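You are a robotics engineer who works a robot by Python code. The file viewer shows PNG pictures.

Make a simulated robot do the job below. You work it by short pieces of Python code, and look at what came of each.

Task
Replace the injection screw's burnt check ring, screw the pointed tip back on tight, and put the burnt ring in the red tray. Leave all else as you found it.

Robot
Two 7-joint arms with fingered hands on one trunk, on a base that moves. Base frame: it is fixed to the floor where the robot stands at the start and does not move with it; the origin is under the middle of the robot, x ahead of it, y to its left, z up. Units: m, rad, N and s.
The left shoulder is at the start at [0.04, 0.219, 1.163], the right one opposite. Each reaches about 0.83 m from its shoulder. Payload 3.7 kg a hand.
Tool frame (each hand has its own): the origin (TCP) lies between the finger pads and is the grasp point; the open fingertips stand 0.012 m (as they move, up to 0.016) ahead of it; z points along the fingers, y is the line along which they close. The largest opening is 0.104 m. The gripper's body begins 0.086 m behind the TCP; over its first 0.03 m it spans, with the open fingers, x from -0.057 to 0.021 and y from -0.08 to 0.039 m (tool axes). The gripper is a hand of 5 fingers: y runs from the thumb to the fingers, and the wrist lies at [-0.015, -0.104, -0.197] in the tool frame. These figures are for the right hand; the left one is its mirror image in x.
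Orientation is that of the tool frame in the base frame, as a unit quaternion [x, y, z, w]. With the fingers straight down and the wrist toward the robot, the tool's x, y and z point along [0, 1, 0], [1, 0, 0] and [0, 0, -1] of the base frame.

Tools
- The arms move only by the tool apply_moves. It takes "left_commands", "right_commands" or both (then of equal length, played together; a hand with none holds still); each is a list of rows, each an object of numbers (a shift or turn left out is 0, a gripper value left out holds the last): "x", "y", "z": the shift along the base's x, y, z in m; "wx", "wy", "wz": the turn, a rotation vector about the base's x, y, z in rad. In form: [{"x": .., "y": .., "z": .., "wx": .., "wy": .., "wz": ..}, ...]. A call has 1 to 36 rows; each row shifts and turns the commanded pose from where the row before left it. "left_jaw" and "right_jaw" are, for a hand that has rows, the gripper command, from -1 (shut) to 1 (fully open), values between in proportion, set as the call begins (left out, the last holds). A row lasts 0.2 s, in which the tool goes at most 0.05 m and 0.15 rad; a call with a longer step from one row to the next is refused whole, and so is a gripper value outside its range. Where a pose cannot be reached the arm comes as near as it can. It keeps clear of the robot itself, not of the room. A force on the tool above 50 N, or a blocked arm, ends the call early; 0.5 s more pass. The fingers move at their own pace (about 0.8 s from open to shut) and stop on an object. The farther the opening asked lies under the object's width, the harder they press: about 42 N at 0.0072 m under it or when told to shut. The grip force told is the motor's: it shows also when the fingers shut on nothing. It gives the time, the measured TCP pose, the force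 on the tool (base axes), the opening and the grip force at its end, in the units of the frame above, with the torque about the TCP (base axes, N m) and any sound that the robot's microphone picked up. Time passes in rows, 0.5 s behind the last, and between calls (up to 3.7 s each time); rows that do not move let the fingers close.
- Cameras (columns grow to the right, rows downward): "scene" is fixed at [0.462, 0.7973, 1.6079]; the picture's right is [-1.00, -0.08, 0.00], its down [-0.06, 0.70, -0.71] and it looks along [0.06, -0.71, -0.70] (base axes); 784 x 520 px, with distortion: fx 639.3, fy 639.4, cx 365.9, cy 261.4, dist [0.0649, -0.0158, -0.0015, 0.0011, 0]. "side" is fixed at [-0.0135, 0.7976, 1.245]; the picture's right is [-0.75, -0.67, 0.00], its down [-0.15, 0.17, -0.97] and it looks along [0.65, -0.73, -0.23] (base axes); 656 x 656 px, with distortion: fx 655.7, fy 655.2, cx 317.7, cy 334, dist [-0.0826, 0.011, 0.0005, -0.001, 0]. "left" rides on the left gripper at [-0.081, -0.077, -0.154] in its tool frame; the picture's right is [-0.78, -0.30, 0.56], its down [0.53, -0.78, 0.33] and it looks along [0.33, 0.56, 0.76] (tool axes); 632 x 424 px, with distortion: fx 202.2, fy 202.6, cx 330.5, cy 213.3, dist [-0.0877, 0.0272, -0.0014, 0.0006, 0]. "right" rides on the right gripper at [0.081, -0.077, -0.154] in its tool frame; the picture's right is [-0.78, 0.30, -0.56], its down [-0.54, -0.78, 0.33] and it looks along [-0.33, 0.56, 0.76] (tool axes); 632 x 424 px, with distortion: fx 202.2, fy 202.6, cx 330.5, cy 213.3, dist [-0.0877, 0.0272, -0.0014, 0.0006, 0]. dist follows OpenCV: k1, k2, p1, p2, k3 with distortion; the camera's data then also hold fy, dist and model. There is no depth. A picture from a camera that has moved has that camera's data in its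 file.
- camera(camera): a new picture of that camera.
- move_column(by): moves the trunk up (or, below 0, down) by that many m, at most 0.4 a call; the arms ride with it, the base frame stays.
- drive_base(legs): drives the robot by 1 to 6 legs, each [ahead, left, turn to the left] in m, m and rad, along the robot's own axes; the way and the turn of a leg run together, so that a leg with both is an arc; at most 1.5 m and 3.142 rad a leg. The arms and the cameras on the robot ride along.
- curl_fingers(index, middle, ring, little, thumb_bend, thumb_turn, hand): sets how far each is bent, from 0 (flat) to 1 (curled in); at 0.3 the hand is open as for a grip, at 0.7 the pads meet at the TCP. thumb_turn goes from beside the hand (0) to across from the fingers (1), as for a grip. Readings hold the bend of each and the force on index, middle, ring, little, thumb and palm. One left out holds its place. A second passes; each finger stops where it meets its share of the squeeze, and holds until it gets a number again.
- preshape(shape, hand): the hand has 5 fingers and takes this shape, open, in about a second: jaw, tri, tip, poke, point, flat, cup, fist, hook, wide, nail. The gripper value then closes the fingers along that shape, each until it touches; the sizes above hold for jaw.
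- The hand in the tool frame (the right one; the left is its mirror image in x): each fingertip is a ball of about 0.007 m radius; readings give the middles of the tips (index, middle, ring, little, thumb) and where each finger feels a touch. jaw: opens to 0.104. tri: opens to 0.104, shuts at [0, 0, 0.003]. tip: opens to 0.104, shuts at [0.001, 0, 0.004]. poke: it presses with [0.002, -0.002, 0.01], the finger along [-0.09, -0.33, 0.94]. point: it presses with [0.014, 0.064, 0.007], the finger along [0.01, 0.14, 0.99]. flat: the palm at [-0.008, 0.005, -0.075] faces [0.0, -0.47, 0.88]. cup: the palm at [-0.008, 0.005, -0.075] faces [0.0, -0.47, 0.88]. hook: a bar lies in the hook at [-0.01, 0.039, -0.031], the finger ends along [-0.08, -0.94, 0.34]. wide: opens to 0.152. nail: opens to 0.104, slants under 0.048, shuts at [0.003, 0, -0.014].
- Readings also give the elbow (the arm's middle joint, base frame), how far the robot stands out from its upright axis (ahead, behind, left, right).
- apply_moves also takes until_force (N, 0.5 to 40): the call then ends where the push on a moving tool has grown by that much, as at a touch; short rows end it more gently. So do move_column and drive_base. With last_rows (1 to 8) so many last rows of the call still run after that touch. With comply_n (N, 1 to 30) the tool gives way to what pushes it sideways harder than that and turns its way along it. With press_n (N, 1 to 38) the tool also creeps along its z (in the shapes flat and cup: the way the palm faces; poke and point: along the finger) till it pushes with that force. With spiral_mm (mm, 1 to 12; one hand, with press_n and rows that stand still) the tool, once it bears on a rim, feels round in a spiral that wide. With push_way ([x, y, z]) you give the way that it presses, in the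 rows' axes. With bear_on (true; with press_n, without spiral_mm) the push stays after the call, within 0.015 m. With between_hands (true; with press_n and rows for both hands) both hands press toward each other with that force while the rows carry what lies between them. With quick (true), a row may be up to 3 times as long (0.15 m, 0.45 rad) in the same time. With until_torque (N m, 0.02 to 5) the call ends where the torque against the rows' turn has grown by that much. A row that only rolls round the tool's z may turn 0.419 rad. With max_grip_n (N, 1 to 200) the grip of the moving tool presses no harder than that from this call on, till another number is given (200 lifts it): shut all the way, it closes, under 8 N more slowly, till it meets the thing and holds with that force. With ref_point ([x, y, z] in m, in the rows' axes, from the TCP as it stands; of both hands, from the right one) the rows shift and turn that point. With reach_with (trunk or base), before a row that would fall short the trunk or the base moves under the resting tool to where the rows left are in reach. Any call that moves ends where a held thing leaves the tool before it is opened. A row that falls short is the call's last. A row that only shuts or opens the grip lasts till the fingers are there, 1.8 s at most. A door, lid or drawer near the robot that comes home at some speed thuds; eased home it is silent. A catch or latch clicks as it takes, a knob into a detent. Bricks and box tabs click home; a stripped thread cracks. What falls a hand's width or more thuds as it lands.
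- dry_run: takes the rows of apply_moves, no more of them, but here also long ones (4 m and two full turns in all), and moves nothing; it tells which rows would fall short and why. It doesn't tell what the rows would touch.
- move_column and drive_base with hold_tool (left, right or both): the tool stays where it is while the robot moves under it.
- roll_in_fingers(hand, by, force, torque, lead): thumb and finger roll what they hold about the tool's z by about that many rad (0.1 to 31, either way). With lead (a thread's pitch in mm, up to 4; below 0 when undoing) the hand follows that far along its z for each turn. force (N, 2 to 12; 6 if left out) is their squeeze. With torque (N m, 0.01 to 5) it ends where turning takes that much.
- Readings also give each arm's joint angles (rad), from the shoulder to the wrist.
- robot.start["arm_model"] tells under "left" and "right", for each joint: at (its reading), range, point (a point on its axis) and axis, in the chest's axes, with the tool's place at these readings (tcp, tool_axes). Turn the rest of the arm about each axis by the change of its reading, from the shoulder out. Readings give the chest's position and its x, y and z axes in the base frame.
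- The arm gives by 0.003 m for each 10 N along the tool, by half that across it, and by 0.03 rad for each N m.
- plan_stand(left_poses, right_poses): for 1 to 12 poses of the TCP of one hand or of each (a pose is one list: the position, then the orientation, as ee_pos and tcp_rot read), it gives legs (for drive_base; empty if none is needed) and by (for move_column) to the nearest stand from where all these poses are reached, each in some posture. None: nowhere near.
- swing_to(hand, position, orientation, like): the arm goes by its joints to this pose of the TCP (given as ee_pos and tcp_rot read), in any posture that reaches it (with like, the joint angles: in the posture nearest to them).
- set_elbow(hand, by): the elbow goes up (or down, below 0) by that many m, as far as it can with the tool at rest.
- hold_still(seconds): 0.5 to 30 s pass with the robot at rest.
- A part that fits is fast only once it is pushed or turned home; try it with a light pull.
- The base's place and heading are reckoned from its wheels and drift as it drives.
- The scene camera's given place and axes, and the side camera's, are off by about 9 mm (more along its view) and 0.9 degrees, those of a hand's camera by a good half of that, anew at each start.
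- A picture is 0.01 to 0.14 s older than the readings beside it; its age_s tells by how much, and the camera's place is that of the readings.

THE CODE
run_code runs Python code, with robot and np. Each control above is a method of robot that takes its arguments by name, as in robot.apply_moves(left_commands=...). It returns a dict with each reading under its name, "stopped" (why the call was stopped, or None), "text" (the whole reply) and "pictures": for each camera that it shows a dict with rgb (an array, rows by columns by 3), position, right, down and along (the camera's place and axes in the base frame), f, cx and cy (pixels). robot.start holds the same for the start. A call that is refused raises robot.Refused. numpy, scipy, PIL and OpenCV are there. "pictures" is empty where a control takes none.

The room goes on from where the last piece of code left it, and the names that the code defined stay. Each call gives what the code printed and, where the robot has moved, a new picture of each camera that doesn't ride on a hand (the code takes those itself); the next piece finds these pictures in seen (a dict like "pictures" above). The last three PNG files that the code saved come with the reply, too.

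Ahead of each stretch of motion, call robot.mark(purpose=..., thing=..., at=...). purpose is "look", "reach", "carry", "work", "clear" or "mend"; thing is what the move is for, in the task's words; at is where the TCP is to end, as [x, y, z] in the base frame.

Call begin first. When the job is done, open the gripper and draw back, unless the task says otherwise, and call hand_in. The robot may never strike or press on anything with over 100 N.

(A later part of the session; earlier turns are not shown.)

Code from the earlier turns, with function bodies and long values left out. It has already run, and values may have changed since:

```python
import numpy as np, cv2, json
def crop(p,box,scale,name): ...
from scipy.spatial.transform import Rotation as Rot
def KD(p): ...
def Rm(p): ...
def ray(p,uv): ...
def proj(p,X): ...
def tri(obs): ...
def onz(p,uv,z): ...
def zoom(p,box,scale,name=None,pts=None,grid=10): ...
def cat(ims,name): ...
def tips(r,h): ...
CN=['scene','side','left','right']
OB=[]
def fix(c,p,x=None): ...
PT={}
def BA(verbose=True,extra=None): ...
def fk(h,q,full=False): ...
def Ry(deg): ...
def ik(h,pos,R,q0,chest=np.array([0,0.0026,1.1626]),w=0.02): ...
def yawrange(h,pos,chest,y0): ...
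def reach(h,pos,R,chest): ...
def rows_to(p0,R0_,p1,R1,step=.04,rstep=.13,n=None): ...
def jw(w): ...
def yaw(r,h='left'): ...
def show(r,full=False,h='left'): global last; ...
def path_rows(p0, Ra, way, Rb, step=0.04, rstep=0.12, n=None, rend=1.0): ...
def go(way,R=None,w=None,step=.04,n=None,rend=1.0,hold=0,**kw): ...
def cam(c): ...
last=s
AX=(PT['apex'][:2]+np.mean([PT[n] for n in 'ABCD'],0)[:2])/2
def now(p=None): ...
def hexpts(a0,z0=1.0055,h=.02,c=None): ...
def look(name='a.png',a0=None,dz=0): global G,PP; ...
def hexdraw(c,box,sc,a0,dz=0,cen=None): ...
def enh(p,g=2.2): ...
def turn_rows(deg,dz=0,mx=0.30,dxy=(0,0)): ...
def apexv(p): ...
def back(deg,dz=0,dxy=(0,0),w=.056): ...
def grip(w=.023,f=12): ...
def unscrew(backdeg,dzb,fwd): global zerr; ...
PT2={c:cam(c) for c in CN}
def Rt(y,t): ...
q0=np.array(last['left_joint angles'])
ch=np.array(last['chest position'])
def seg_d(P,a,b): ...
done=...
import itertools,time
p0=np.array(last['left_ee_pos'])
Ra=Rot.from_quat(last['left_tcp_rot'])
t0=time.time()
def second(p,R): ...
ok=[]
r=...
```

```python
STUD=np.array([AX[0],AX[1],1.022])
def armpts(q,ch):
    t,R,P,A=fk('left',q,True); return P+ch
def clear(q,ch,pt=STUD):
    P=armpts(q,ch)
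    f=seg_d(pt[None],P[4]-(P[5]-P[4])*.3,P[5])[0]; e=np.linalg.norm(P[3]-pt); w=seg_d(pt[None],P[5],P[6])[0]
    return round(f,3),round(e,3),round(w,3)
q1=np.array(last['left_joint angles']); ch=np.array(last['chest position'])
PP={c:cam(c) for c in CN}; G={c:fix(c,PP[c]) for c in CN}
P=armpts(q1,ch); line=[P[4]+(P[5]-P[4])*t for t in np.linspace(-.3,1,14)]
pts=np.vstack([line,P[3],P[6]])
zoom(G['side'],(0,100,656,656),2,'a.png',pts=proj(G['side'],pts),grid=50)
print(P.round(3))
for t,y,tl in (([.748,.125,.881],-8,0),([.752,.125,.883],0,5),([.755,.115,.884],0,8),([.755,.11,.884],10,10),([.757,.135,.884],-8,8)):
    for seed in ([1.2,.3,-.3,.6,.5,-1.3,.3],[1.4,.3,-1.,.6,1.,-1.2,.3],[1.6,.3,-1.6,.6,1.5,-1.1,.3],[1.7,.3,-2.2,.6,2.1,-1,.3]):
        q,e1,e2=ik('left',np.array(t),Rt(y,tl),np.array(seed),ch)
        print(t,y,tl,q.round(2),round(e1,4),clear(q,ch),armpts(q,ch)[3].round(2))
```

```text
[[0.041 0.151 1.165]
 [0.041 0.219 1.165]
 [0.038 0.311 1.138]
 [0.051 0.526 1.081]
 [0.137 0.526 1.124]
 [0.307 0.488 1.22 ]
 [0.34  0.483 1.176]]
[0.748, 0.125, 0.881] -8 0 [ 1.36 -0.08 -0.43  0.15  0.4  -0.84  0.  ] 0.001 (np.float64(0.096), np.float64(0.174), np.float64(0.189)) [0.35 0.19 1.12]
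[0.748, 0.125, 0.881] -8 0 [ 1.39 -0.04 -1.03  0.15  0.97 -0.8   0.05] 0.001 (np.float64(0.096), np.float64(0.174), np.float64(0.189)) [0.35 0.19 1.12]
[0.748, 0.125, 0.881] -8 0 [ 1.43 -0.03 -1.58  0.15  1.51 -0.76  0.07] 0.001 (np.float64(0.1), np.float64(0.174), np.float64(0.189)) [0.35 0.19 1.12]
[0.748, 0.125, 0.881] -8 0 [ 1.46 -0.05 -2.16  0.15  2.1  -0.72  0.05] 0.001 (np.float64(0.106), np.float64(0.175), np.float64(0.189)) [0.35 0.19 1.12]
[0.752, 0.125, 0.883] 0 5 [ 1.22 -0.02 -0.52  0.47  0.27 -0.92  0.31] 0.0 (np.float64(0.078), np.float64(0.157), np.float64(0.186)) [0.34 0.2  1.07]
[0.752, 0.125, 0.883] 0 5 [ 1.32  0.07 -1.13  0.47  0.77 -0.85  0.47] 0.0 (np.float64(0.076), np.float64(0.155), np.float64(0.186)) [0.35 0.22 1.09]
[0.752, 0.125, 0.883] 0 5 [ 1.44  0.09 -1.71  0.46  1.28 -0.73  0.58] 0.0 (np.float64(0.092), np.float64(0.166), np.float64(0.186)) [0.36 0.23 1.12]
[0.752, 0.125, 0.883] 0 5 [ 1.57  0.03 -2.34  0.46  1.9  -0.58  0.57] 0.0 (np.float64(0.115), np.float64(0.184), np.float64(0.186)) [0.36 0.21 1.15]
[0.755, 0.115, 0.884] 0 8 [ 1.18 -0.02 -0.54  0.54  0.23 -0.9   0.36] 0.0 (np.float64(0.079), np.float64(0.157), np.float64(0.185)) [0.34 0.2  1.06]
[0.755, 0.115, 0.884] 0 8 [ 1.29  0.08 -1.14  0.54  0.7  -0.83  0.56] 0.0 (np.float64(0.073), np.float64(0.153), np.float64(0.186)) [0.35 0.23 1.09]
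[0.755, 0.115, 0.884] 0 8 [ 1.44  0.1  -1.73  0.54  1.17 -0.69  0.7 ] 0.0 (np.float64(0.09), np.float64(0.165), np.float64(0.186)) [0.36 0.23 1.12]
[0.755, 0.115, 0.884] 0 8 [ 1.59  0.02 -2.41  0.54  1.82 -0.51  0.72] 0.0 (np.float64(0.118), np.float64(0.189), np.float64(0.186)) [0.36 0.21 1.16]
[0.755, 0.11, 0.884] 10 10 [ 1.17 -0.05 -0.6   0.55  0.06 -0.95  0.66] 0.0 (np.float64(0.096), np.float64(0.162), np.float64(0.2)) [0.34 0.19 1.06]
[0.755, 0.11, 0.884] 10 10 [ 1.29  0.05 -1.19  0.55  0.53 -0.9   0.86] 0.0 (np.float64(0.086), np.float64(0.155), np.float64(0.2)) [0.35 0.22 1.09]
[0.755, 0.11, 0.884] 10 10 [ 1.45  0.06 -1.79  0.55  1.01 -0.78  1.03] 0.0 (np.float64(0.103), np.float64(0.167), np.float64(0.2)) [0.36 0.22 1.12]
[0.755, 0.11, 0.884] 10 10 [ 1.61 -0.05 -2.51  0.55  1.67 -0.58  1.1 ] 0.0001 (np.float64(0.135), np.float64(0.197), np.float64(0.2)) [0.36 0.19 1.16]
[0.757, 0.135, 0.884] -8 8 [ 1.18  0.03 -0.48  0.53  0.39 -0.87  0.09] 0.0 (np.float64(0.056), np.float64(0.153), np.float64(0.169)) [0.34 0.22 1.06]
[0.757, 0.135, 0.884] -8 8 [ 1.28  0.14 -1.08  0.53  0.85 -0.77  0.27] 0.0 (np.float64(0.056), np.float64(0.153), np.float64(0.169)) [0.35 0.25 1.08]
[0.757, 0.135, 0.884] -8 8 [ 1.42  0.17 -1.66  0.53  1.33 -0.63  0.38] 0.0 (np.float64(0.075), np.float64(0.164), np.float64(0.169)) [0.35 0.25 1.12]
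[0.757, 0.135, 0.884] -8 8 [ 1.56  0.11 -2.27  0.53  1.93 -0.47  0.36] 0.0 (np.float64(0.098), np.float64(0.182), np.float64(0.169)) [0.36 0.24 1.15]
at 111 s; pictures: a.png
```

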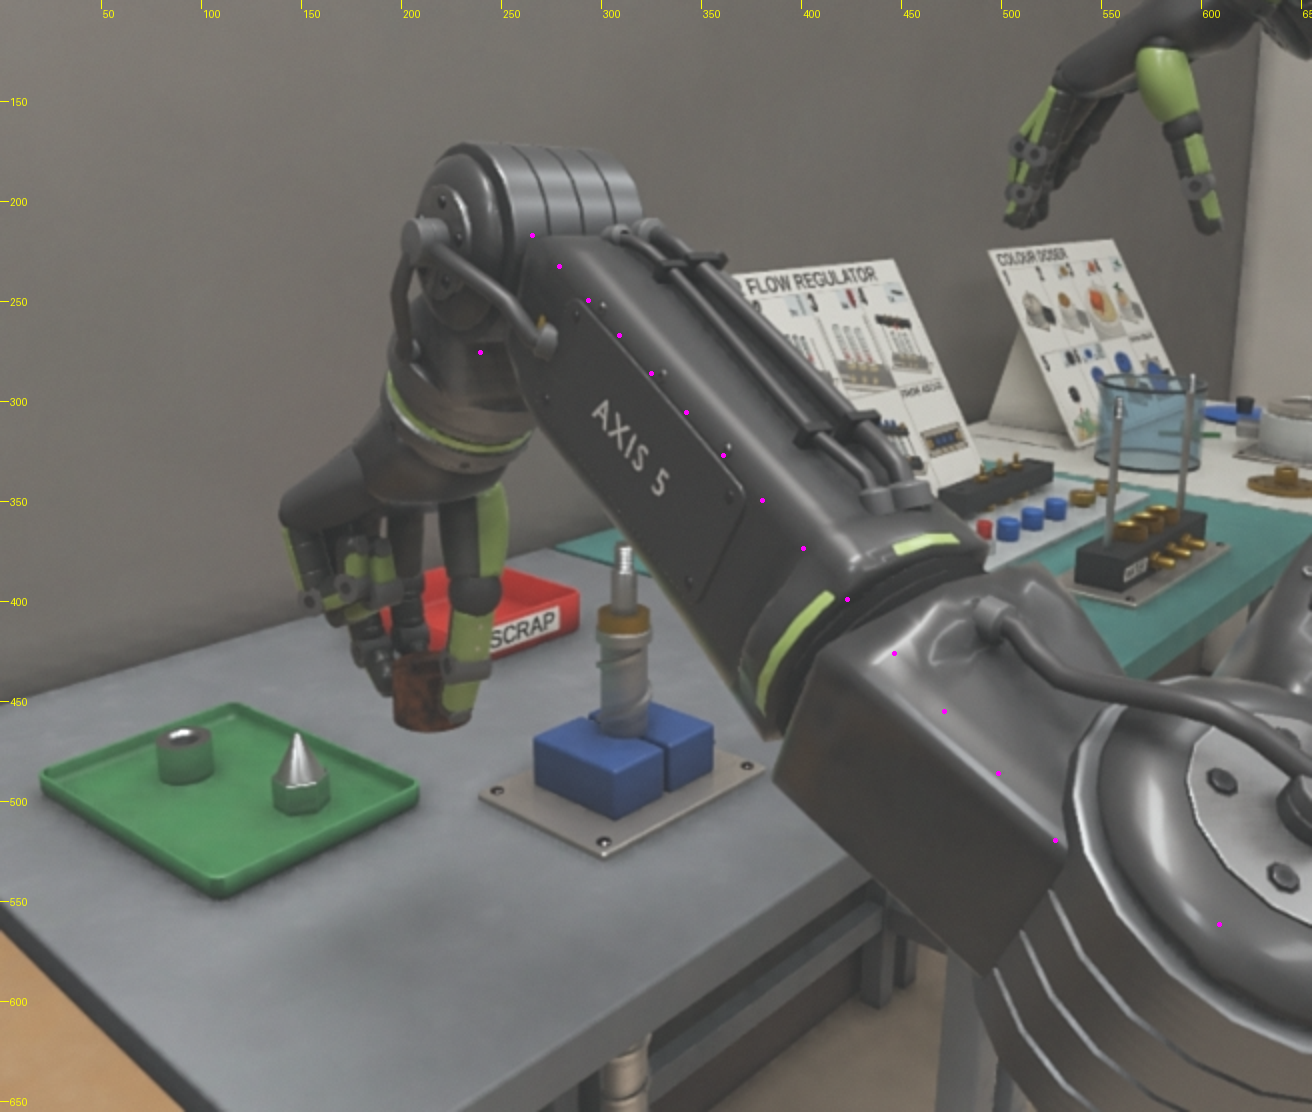

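```python
robot.mark(purpose='carry',thing='burnt check ring',at=[.754,.112,.883])
way=[[.61,.38,1.04],[.735,.13,1.01],[.754,.112,.97],[.754,.112,.92]]
p0=np.array(last['left_ee_pos']);Ra=Rot.from_quat(last['left_tcp_rot'])
rows=path_rows(p0,Ra,way,Rt(2,7),step=.042,rend=.85)
tx=robot.dry_run(left_commands=rows+[{'z':-.038}])['text'].split('\n')[0]; print(len(rows),tx)
if tx.startswith('every'):
    r=show(robot.apply_moves(left_commands=rows))
    q=np.array(r['left_joint angles']);ch=np.array(r['chest position']); print(q,ch,clear(q,ch))
    q2,e1,_=ik('left',np.array([.754,.112,.882]),Rt(2,7),q,ch); print(q2.round(2),e1,clear(q2,ch))
    PP={c:cam(c) for c in CN}; G={c:fix(c,PP[c]) for c in CN}
    cat([zoom(G['left'],(250,130,470,340),4),zoom(G['side'],(160,290,360,460),5)],'a.png')
```

```text
21 every row is in reach
t 116.8 stop None pos [0.7544, 0.1097, 0.9212] yaw 1.6 z [0.114 0.006] F [0.0, 0.3, -1.5] T [0.0, -0.01, 0.01] w 0.0287 g 9.7 ff [5.2, 3.6, 0.0, 0.0, 8.6, 0.0]
    {'left_touch': [[-0.0077, 0.0173, 0.0036], [0.0071, 0.0151, 0.0029], None, None, [-0.0011, -0.0162, 0.0033]], "left joints allow a turn about the tool's z of": [0.524, -0.349]}
[ 1.274  0.038 -0.806  0.593  0.442 -1.002  0.492] [0.0028 0.0012 1.1639] (np.float64(0.09), np.float64(0.153), np.float64(0.208))
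[ 1.23  0.02 -0.82  0.53  0.42 -0.9   0.51] 6.391685222371782e-06 (np.float64(0.078), np.float64(0.153), np.float64(0.192))
at 117 s; pictures: scene, side, a.png
```

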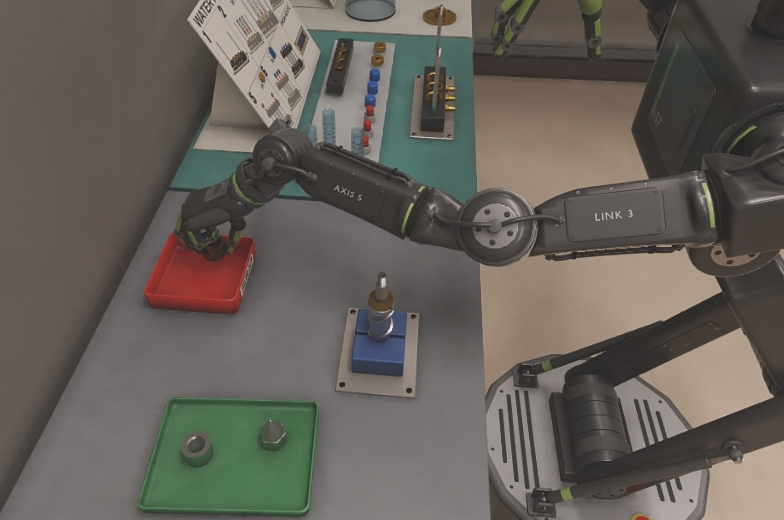

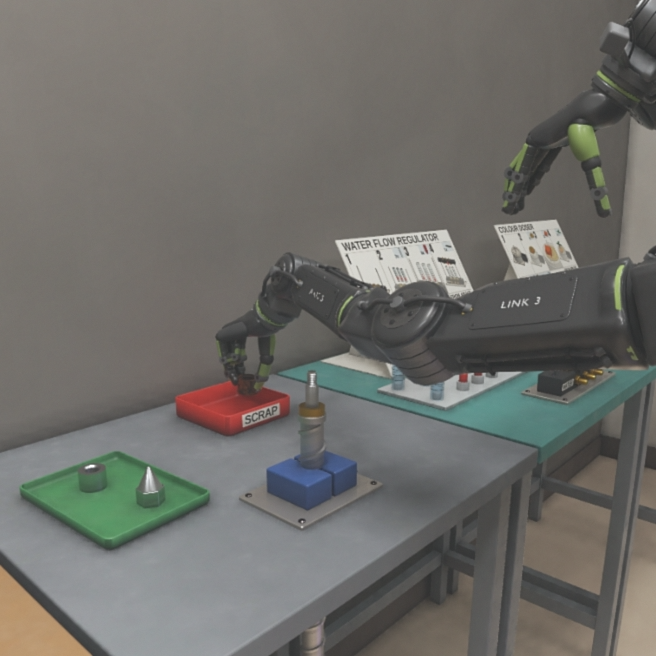

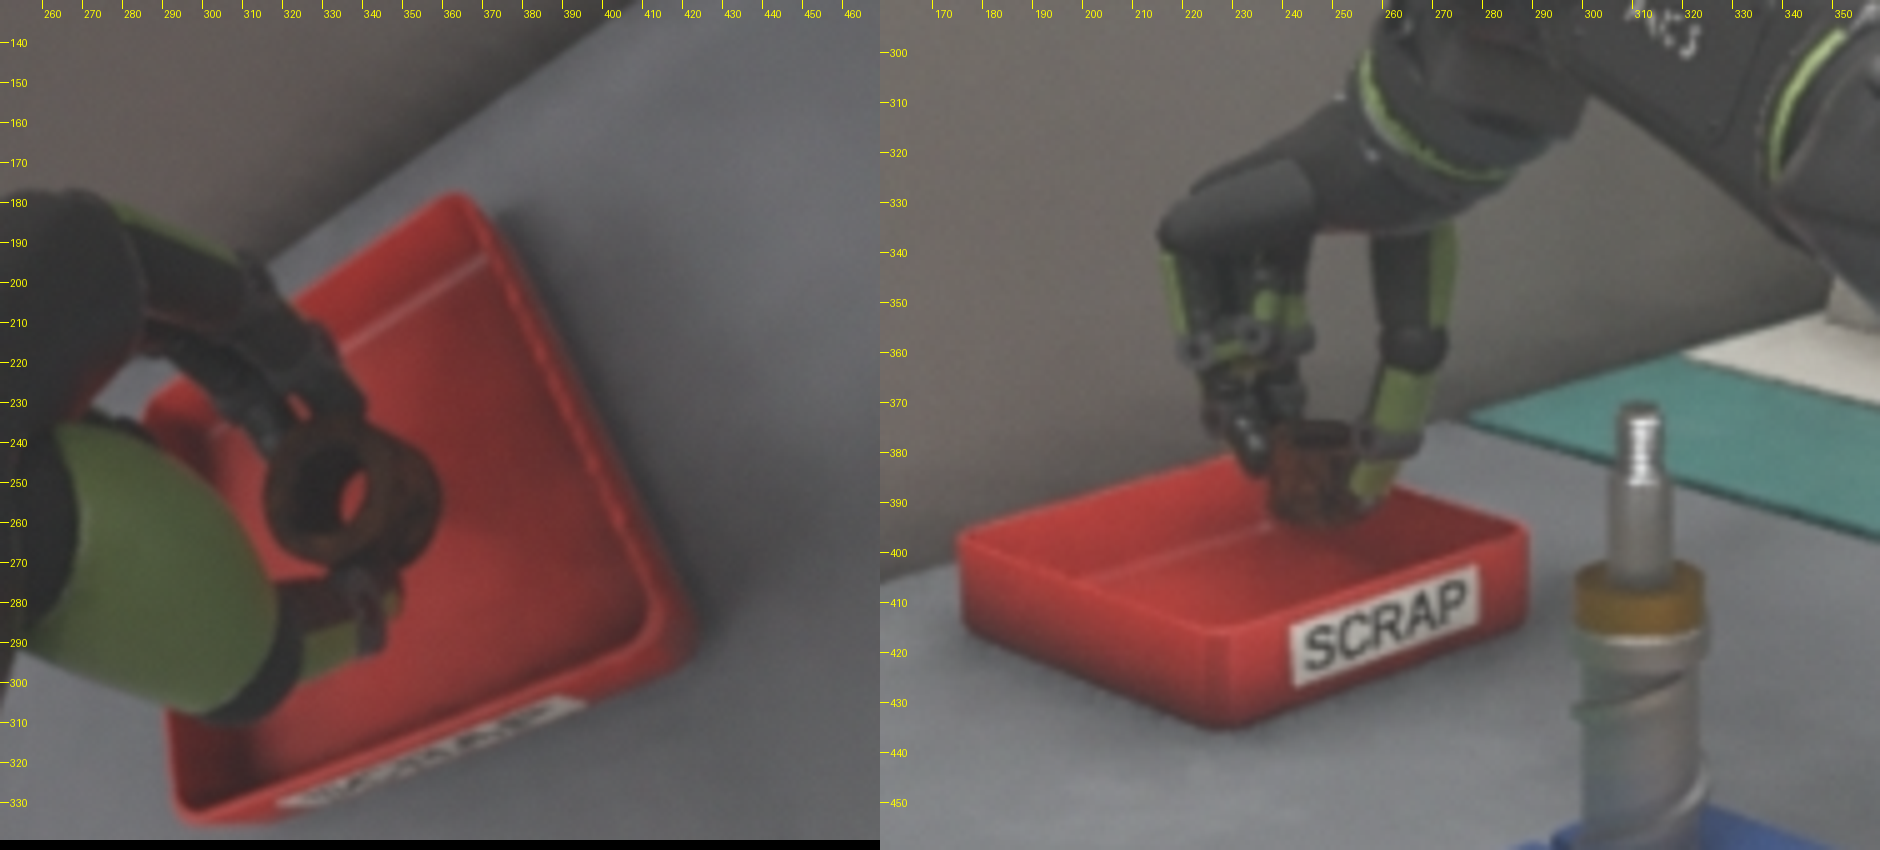

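```python
print([onz(G['left'],uv,.89).round(3) for uv in [(340,318),(380,302),(400,250),(340,195)]])
r=show(robot.apply_moves(left_commands=[{'z':-.005}]*6+[{'z':-.002}]*8,until_force=2.2))
q=np.array(r['left_joint angles']);ch=np.array(r['chest position']); print(clear(q,ch))
PP={c:cam(c) for c in CN}; G={c:fix(c,PP[c]) for c in CN}
cat([zoom(G['left'],(250,130,470,340),4),zoom(G['scene'],(130,190,290,330),6)],'a.png')
```

```text
[array([0.708, 0.137, 0.89 ]), array([0.708, 0.094, 0.89 ]), array([0.742, 0.059, 0.89 ]), array([0.843, 0.096, 0.89 ])]
t 119.7 stop stopped in row 12 (left hand): the force on the tool changed by as much as was asked; the commanded pose now lies on the row's line, as far along as the tool got pos [0.7531, 0.1113, 0.8831] yaw 1.6 z [0.114 0.006] F [-0.3, -0.1, -0.1] T [0.01, 0.01, -0.01] w 0.0296 g 9.9 ff [5.2, 3.5, 0.0, 0.0, 8.7, 0.0]
    {'left_touch': [[-0.008, 0.0163, 0.0041], [0.0067, 0.0154, 0.0034], None, None, [-0.0008, -0.016, 0.0022]], "left joints allow a turn about the tool's z of": [0.349, -0.349], 'stopped in row 12 (left hand)': "the force on the tool changed by as much as was asked; the commanded pose now lies on the row's line, as far along as the tool got"}
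(np.float64(0.08), np.float64(0.153), np.float64(0.194))
at 120 s; pictures: scene, side, a.png
```

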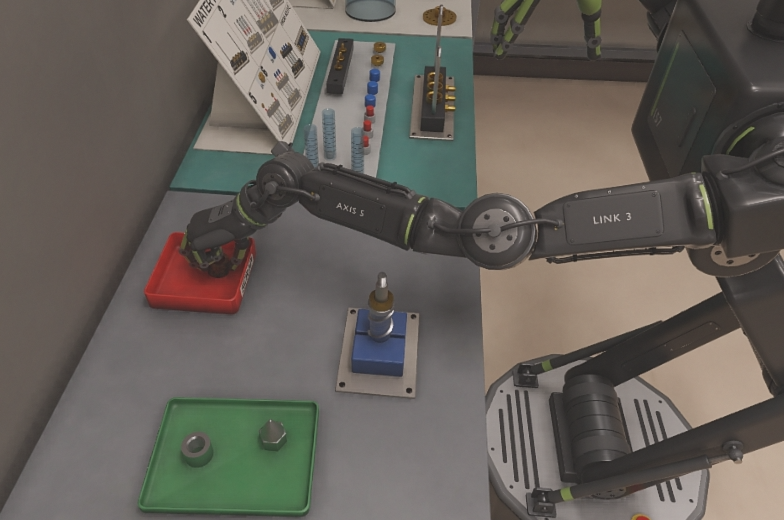

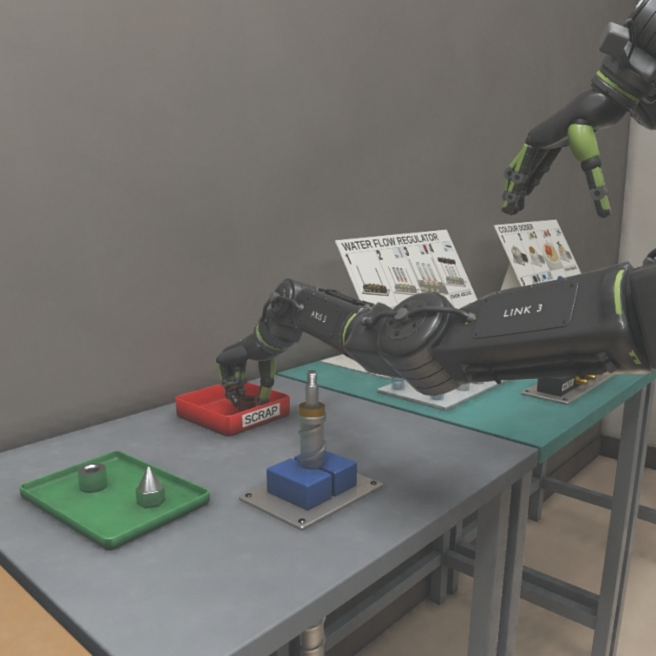

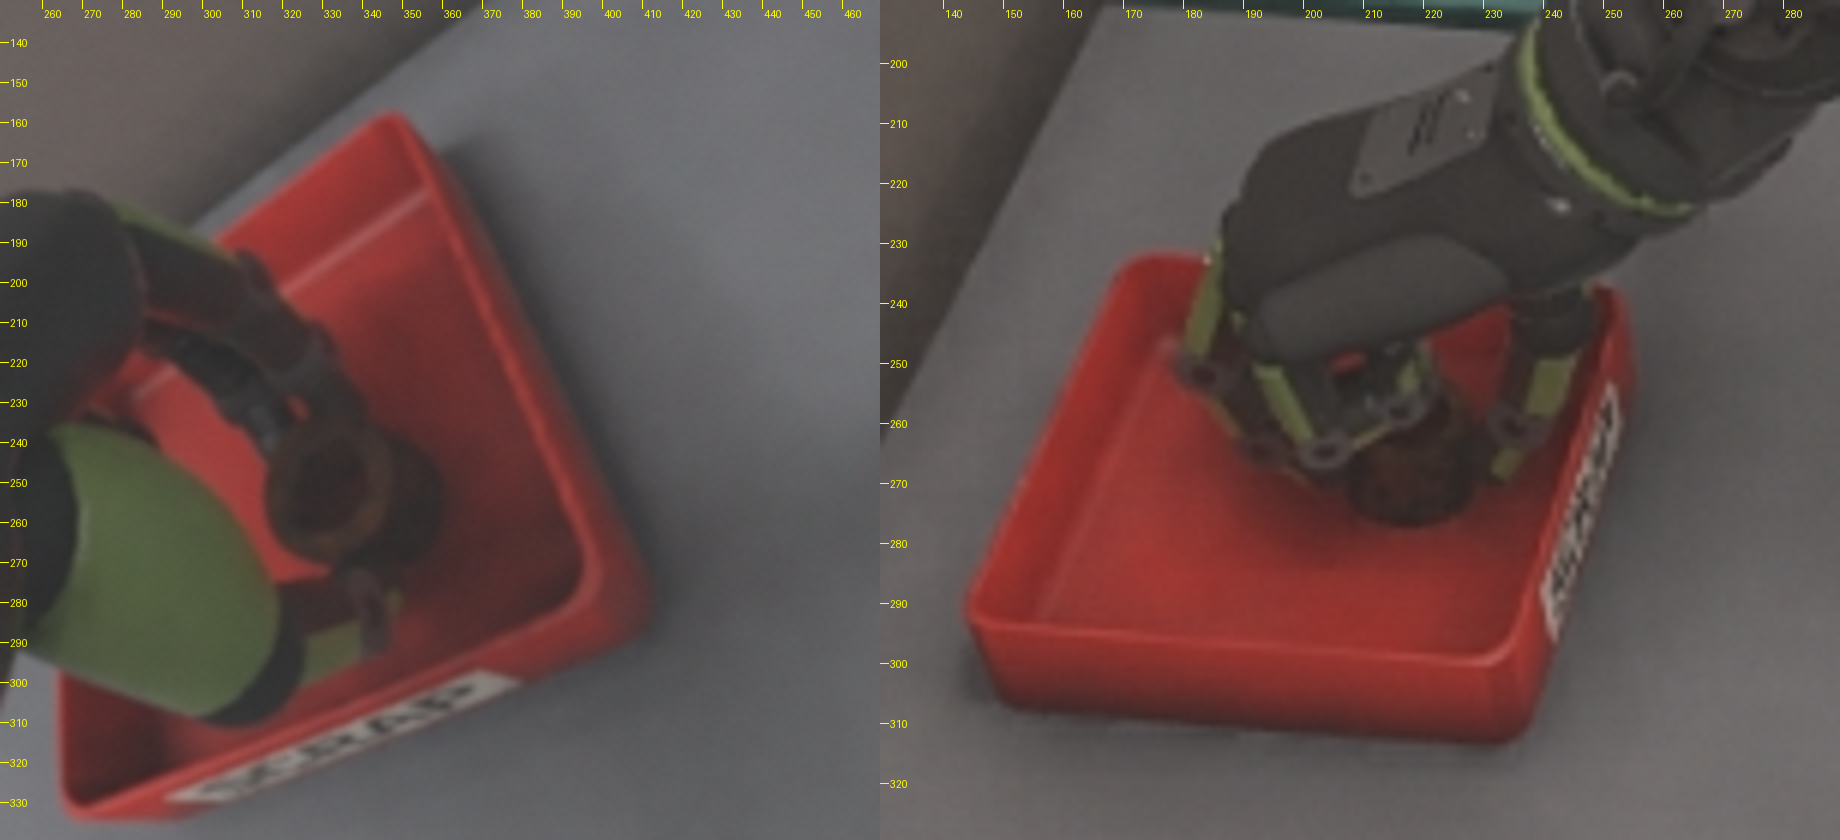

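```python
OB.append(('left',PT2['left'],'ring',np.array((343.5,198.7)),.5))
for c,p,uv in [('left',PT2['left'],(351.7,261.8)),('side',PP['side'],(148.8,465.8))]: OB.append((c,p,'tip',np.array(uv),.7))
BA()
RG=PT['ring'].copy()
robot.mark(purpose='clear',thing='burnt check ring',at=[.75,.112,.95])
r=show(robot.apply_moves(left_commands=[{},{},{'z':.006},{'z':.016,'x':-.001},{'z':.025,'x':-.002}],left_jaw=jw(.044)))
PRED=cam('left')
robot.mark(purpose='reach',thing='new check ring',at=[RG[0],RG[1],.881])
r=go([[.735,.125,1.01],[.705,.40,1.01],[RG[0],RG[1],.97],[RG[0],RG[1],.925]],Ry(0),w=.054,rend=.7,step=.042)
q=np.array(r['left_joint angles']);ch=np.array(r['chest position']); print(q,clear(q,ch))
PP={c:cam(c) for c in CN}; G={c:fix(c,PP[c]) for c in CN}
cir=lambda c,z,rad=.017,n=12:np.array([[c[0]+rad*np.cos(a),c[1]+rad*np.sin(a),z] for a in np.linspace(0,2*np.pi,n,endpoint=False)])
cat([zoom(G['left'],(290,200,400,310),8,pts=proj(G['left'],np.vstack([cir(RG,RG[2]),RG]))),zoom(PRED,(280,170,440,330),5)],'a.png')
```

```text
A [0.5315 0.18   0.868 ] [0.0008 0.0007 0.0009]
B [0.44   0.1817 0.868 ] [0.0006 0.0006 0.0009]
C [0.5338 0.3112 0.868 ] [0.0008 0.0006 0.0009]
D [0.4422 0.3128 0.8679] [0.0007 0.0006 0.0009]
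apex [0.4864 0.2464 1.0531] [0.0007 0.0006 0.0008]
ring [0.7008 0.4266 0.8896] [0.0009 0.0008 0.0012]
tip [0.6123 0.3986 0.912 ] [0.0008 0.0008 0.0012]
scene [-0.0037  0.0082 -0.0058  0.0092 -0.006   0.0027]
side [ 0.0043  0.0015 -0.0064  0.0001  0.0032 -0.0001]
left [-0.0024 -0.0016  0.0034 -0.0025  0.0013 -0.0091]
right [ 0.0011 -0.0007  0.0016  0.0078 -0.0078 -0.0037]
[('right', 'k', (np.float64(0.8), np.float64(-11.2)))]
t 121.8 stop None pos [0.7467, 0.1125, 0.9308] yaw 1.7 z [0.117 0.006] F [-0.3, -0.1, 0.9] T [0.01, -0.03, 0.02] w 0.0438 g 0.1 ff [0.0, 0.0, 0.0, 0.1, 0.1, 0.0]
    {"left joints allow a turn about the tool's z of": [0.524, -0.524]}
t 125.9 stop None pos [0.7057, 0.4261, 0.9243] yaw -0.0 z [0.006 0.003] F [1.5, -0.1, 0.7] T [0.01, -0.01, -0.02] w 0.0522 g 0.1 ff [0.1, 0.0, 0.0, 0.0, 0.0, 0.0]
    {"left joints allow a turn about the tool's z of": [0.0, -1.047]}
[ 1.267  0.51  -0.532  0.517  0.805 -1.075 -0.236] (np.float64(0.181), np.float64(0.22), np.float64(0.244))
at 126 s; pictures: scene, side, a.png
```

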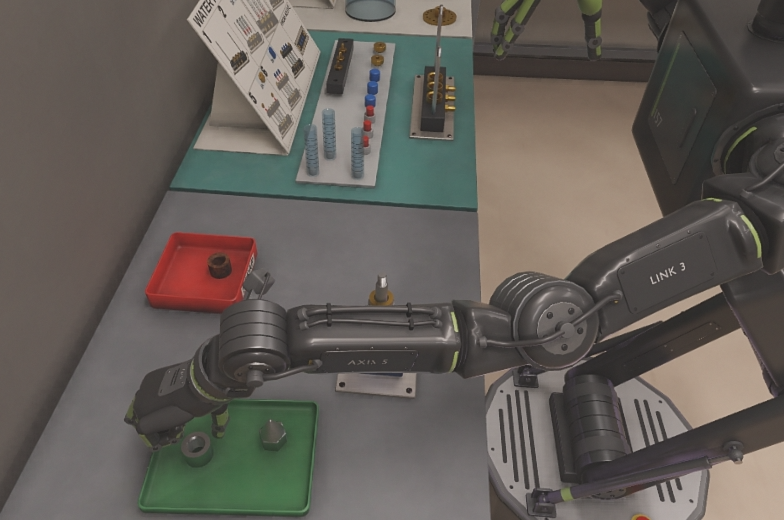

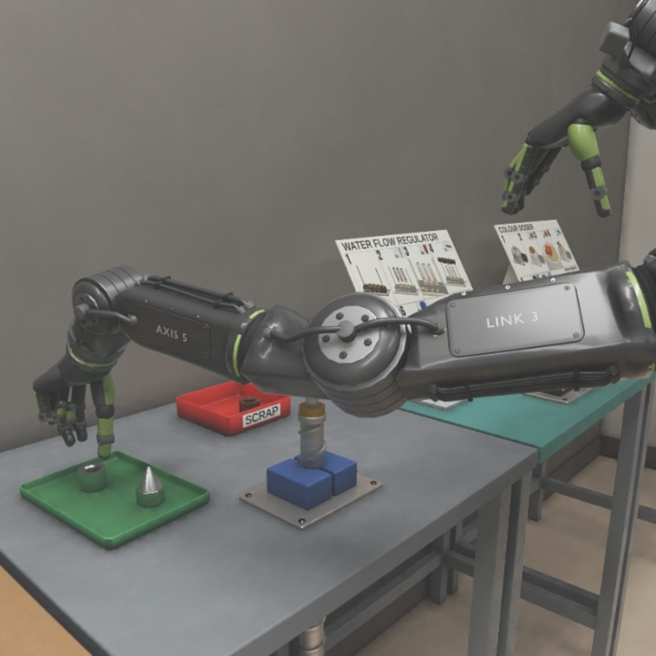

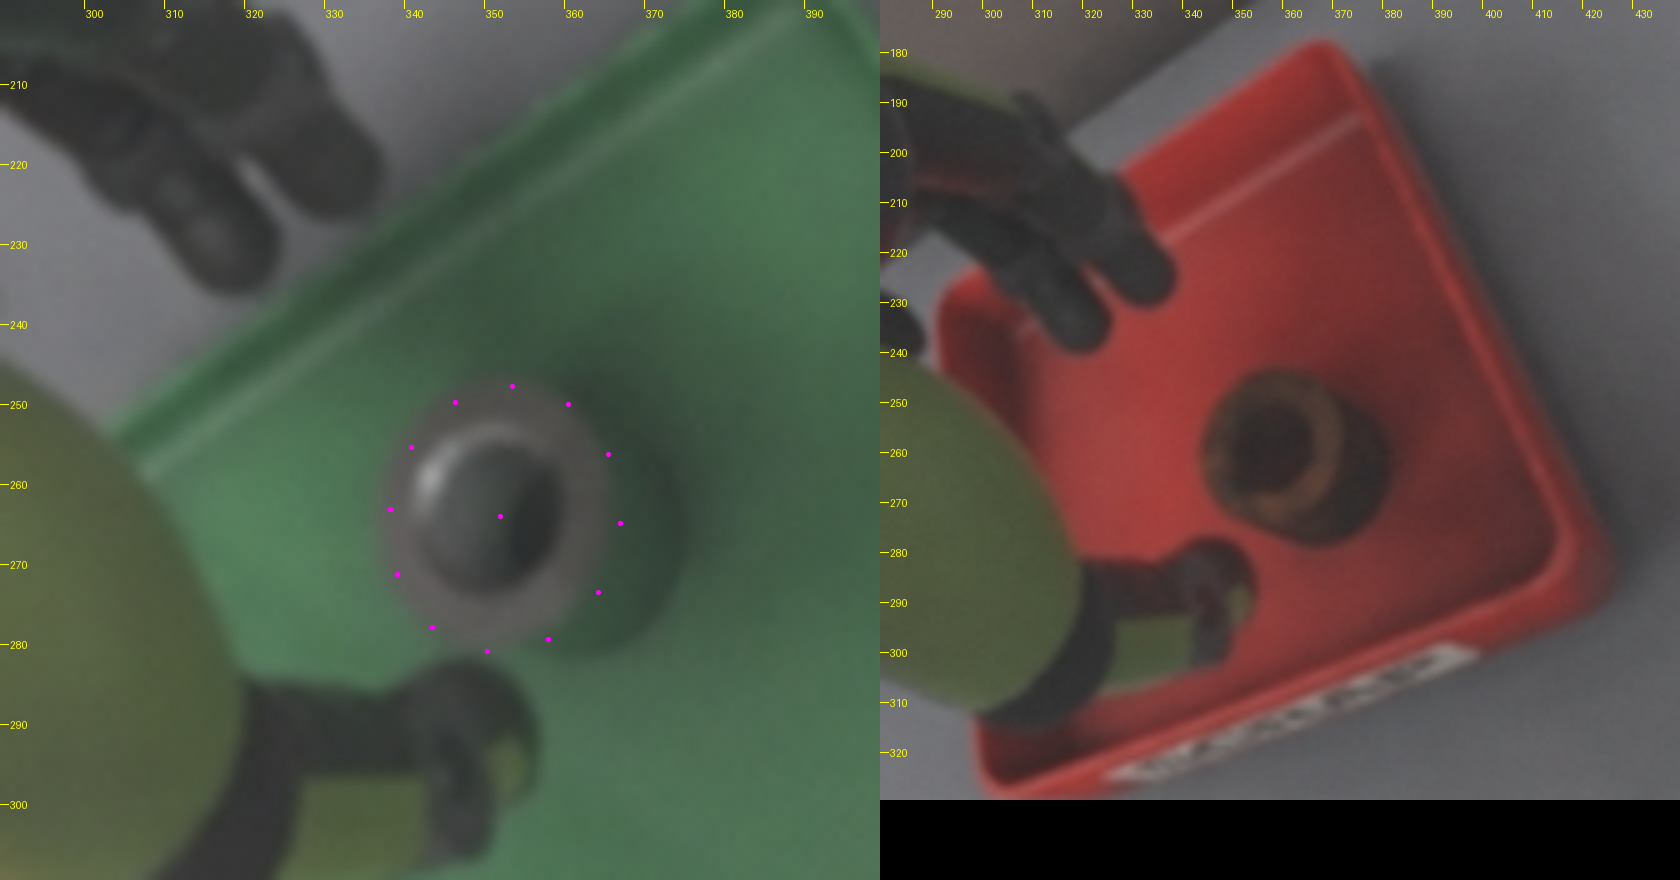

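```python
c=onz(G['left'],(351,263),RG[2]); print('ring',c.round(4),'rim',[onz(G['left'],uv,.874).round(3) for uv in [(335,229),(350,218)]],[onz(G['left'],uv,.8635).round(3) for uv in [(335,238),(350,228)]])
pn,Rn=now(PP['left']); print(pn.round(4))
p0=np.array(last['left_ee_pos']); d=np.array([c[0],c[1],.8805])-(p0+pn)/2
r=go([p0+d*[1,1,.35],p0+d],Ry(0),w=.047,step=.014,hold=1)
PP={c_:cam(c_) for c_ in CN}
ims=[zoom(PP['left'],(290,200,400,310),7)]
r=grip(.026,10); print(r['left_fingertips']); rNew=r
PP={c_:cam(c_) for c_ in CN}
cat(ims+[zoom(PP['left'],(290,200,400,310),7)],'a.png')
```

```text
ring [0.7024 0.4272 0.8896] rim [array([0.758, 0.437, 0.874]), array([0.759, 0.413, 0.874])] [array([0.753, 0.447, 0.864]), array([0.753, 0.422, 0.864])]
[0.705  0.4258 0.9246]
t 127.2 stop None pos [0.7026, 0.4261, 0.8791] yaw -0.0 z [-0.007 -0.001] F [0.3, -0.4, 0.3] T [-0.02, 0.0, -0.01] w 0.0472 g 0.1 ff [0.0, 0.0, 0.0, 0.0, 0.0, 0.0]
    {"left joints allow a turn about the tool's z of": [0.0, -0.873]}
t 128.7 stop None pos [0.7029, 0.426, 0.8792] yaw 0.1 z [-0.007 -0.001] F [0.1, 0.9, 0.5] T [0.0, -0.02, -0.01] w 0.0279 g 10.1 ff [4.9, 4.2, 0.1, 0.0, 8.8, 0.1]
    {'left_mean force': [-0.05, -0.05, 0.02], 'left_touch': [[-0.0065, 0.0152, 0.0036], [0.007, 0.0149, 0.0043], None, None, [0.0004, -0.0178, 0.0029]], 'right_mean force': [0.12, -0.02, -0.07], "left joints allow a turn about the tool's z of": [0.0, -0.873]}
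[[-0.0093, 0.0199, 0.0036], [0.009, 0.0205, 0.0038], [0.0253, -0.0065, -0.0603], [0.036, -0.0065, -0.0672], [-0.0001, -0.0224, 0.0033]]
at 129 s; pictures: scene, side, a.png
```

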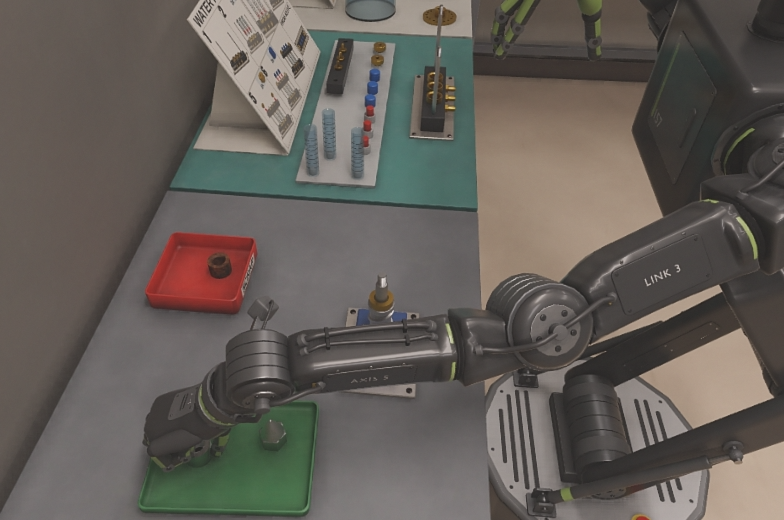

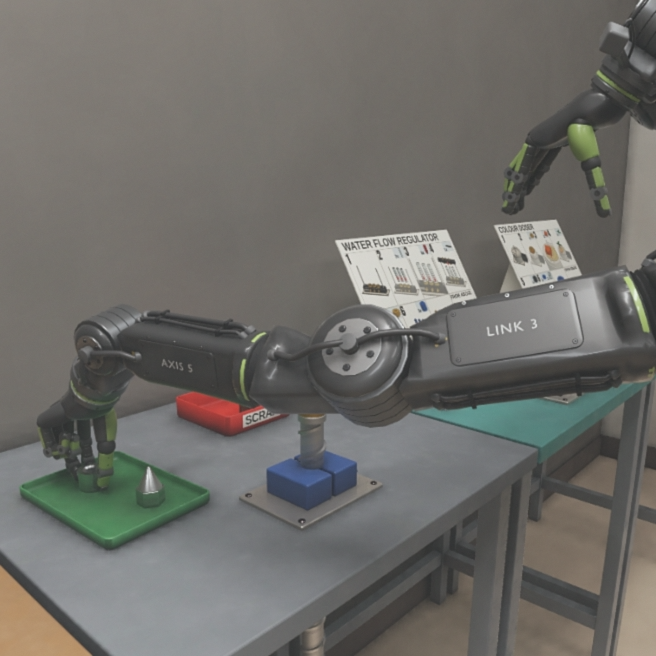

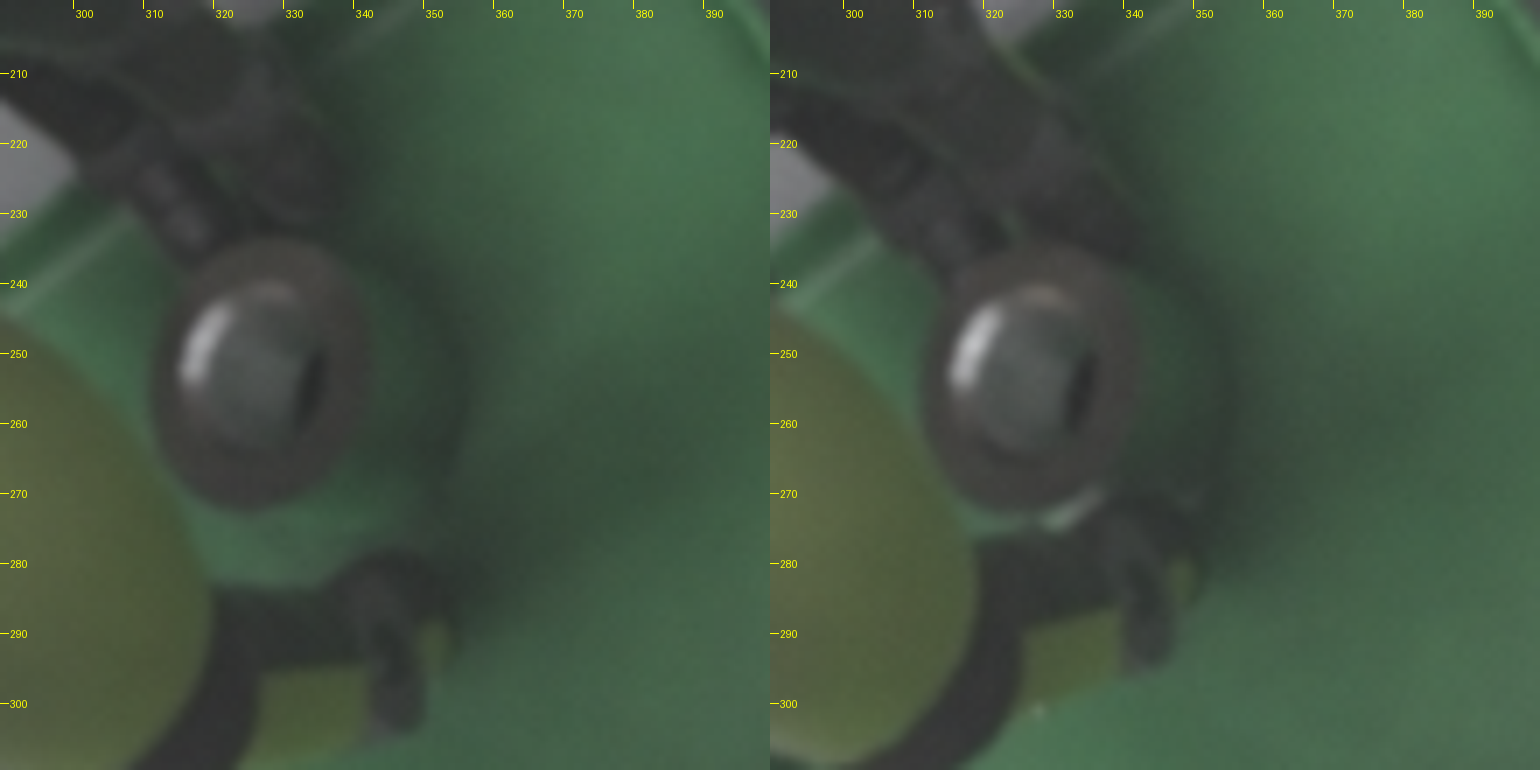

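```python
robot.mark(purpose='carry',thing='new check ring',at=[AX[0]+.001,AX[1],.995])
r=go([[.70,.426,.97],[.62,.36,1.07],[AX[0]+.012,AX[1]+.01,1.075],[AX[0]+.001,AX[1],1.047]],Ry(0),step=.04,hold=1)
print(r['left_joint angles'],r['left_fingertips'])
PP={c:cam(c) for c in CN}; G={c:fix(c,PP[c]) for c in CN}
pn,Rn=now(PP['left']); print(pn.round(4))
Z=pn[2]-.0167
pts=np.vstack([cir(AX,Z),cir(AX,Z+.0265),cir(AX,1.022,.006,8)])
cat([zoom(G['left'],(300,215,390,300),8,pts=proj(G['left'],pts)),zoom(G['side'],(280,320,345,405),8,pts=proj(G['side'],pts)),zoom(G['scene'],(350,230,415,315),8,pts=proj(G['scene'],pts))],'a.png')
zoom(G['right'],(175,80,240,160),10,'b.png',pts=proj(G['right'],pts))
```

```text
t 133.2 stop None pos [0.486, 0.2442, 1.0482] yaw 0.1 z [0.001 0.004] F [-0.3, 0.2, -1.2] T [0.03, 0.02, 0.03] w 0.0287 g 10.0 ff [4.9, 4.6, 0.1, 0.0, 8.9, 0.0]
    {'left_touch': [[-0.0061, 0.0145, 0.0045], [0.0071, 0.0158, 0.0039], None, None, [-0.0001, -0.0183, 0.0028]], "left joints allow a turn about the tool's z of": [3.491, -2.443]}
[1.105, 0.885, -0.681, 2.058, 0.976, -1.758, 0.812] [[-0.0088, 0.0187, 0.0042], [0.008, 0.0203, 0.0038], [0.024, -0.0046, -0.0641], [0.0367, -0.0063, -0.0703], [-0.0001, -0.0224, 0.0033]]
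[0.4853 0.2449 1.0488]
at 133 s; pictures: scene, side, a.png, b.png
```

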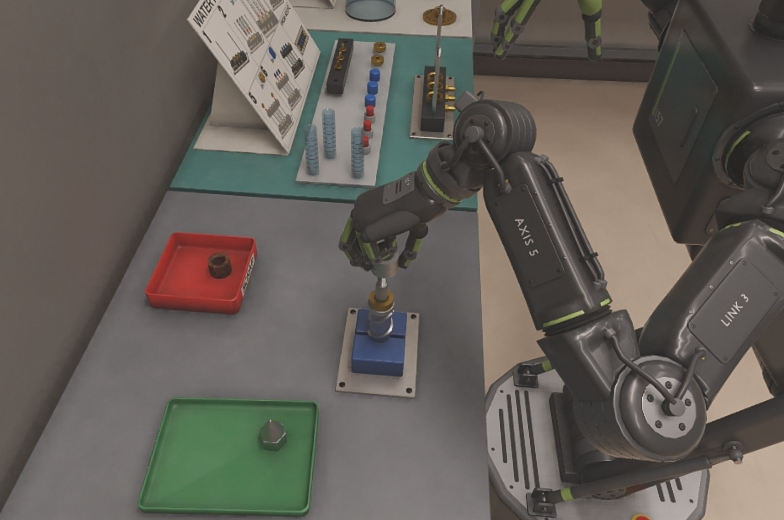

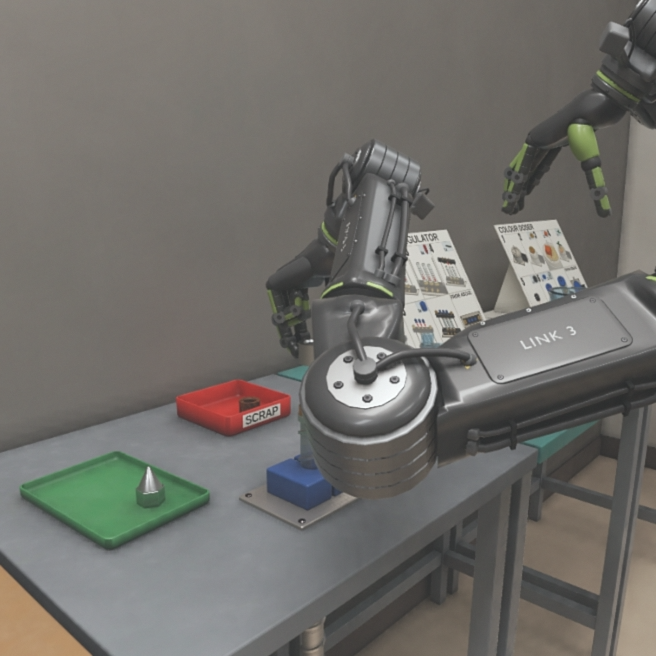

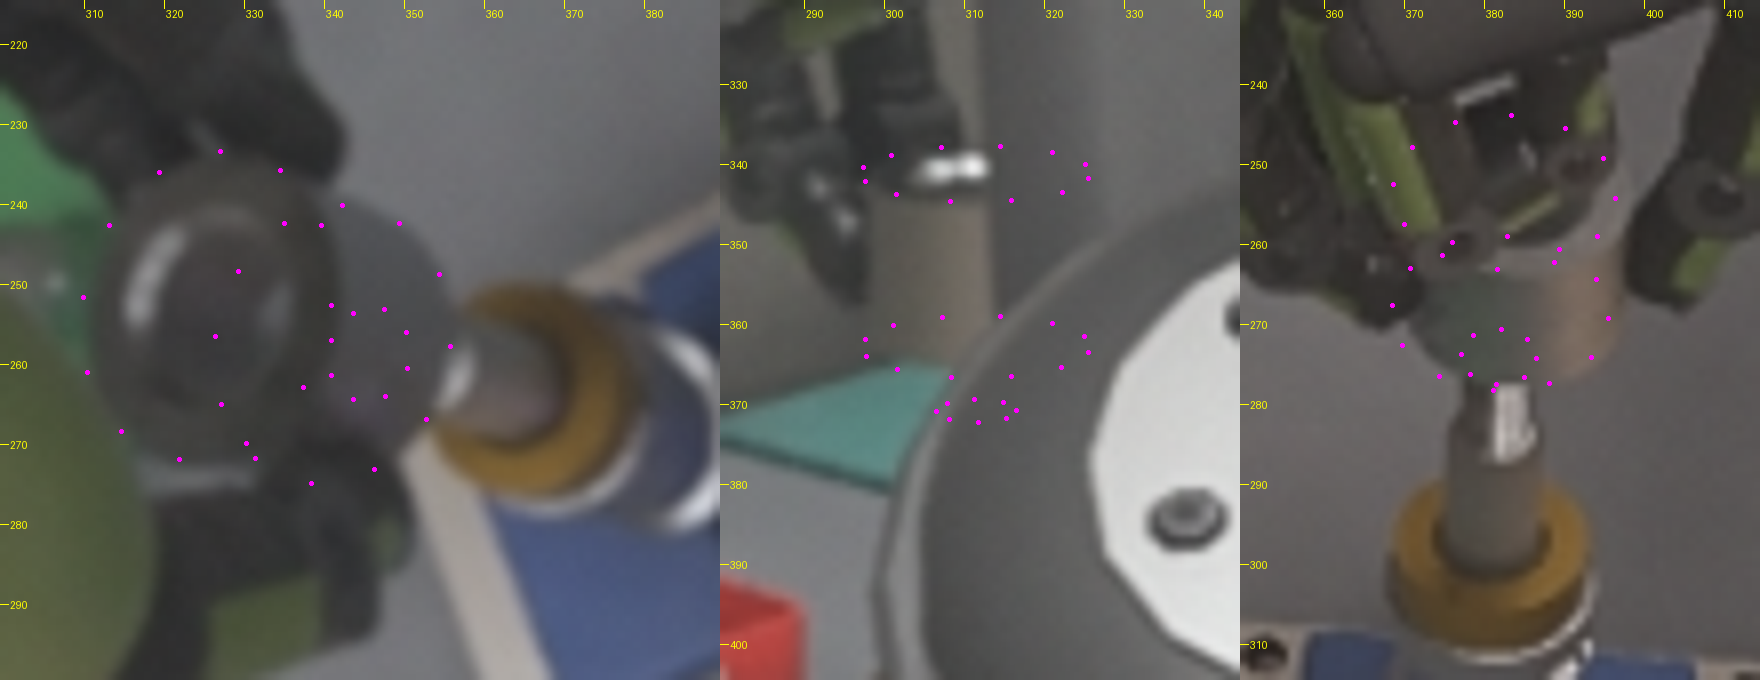

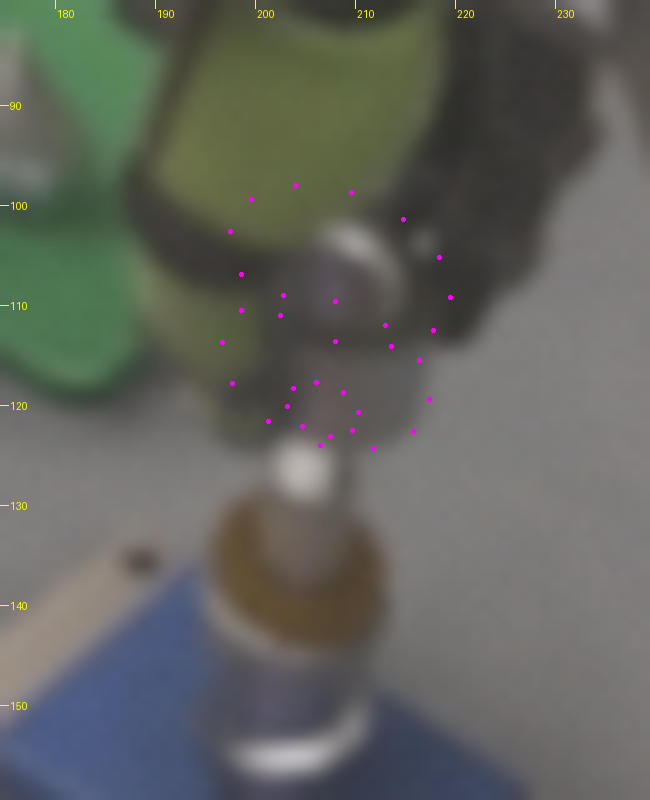

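```python
rows=[{'x':.0009,'y':.0007,'z':-.003},{'x':.0009,'y':.0007,'z':-.004}]+[{'z':-.005}]*8+[{'z':-.002}]*7
r=show(robot.apply_moves(left_commands=rows,until_force=3.5))
print(r['left_fingertips'])
PP={c:cam(c) for c in CN}; G={c:fix(c,PP[c]) for c in CN}
cat([zoom(G['left'],(300,215,390,300),8),zoom(G['side'],(280,350,345,435),8),zoom(G['scene'],(350,245,415,330),8)],'a.png')
zoom(G['right'],(175,90,240,170),10,'b.png')
```

```text
t 136.9 stop stopped in row 16 (left hand): the force on the tool changed by as much as was asked; the commanded pose now lies on the row's line, as far along as the tool got pos [0.4888, 0.2478, 0.9933] yaw 0.2 z [0.001 0.004] F [0.2, -0.3, 0.3] T [-0.02, 0.01, 0.01] w 0.0283 g 9.5 ff [5.3, 4.6, 0.1, 0.0, 9.2, 0.0]
    {'left_touch': [[-0.0076, 0.0161, 0.0043], [0.0066, 0.0157, 0.0032], None, None, [-0.0016, -0.0181, 0.0029]], "left joints allow a turn about the tool's z of": [3.665, -2.269], 'stopped in row 16 (left hand)': "the force on the tool changed by as much as was asked; the commanded pose now lies on the row's line, as far along as the tool got"}
[[-0.0088, 0.0199, 0.0032], [0.008, 0.0206, 0.0027], [0.024, -0.0046, -0.0641], [0.0367, -0.0063, -0.0703], [-0.0011, -0.0222, 0.0021]]
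at 137 s; pictures: scene, side, a.png, b.png
```

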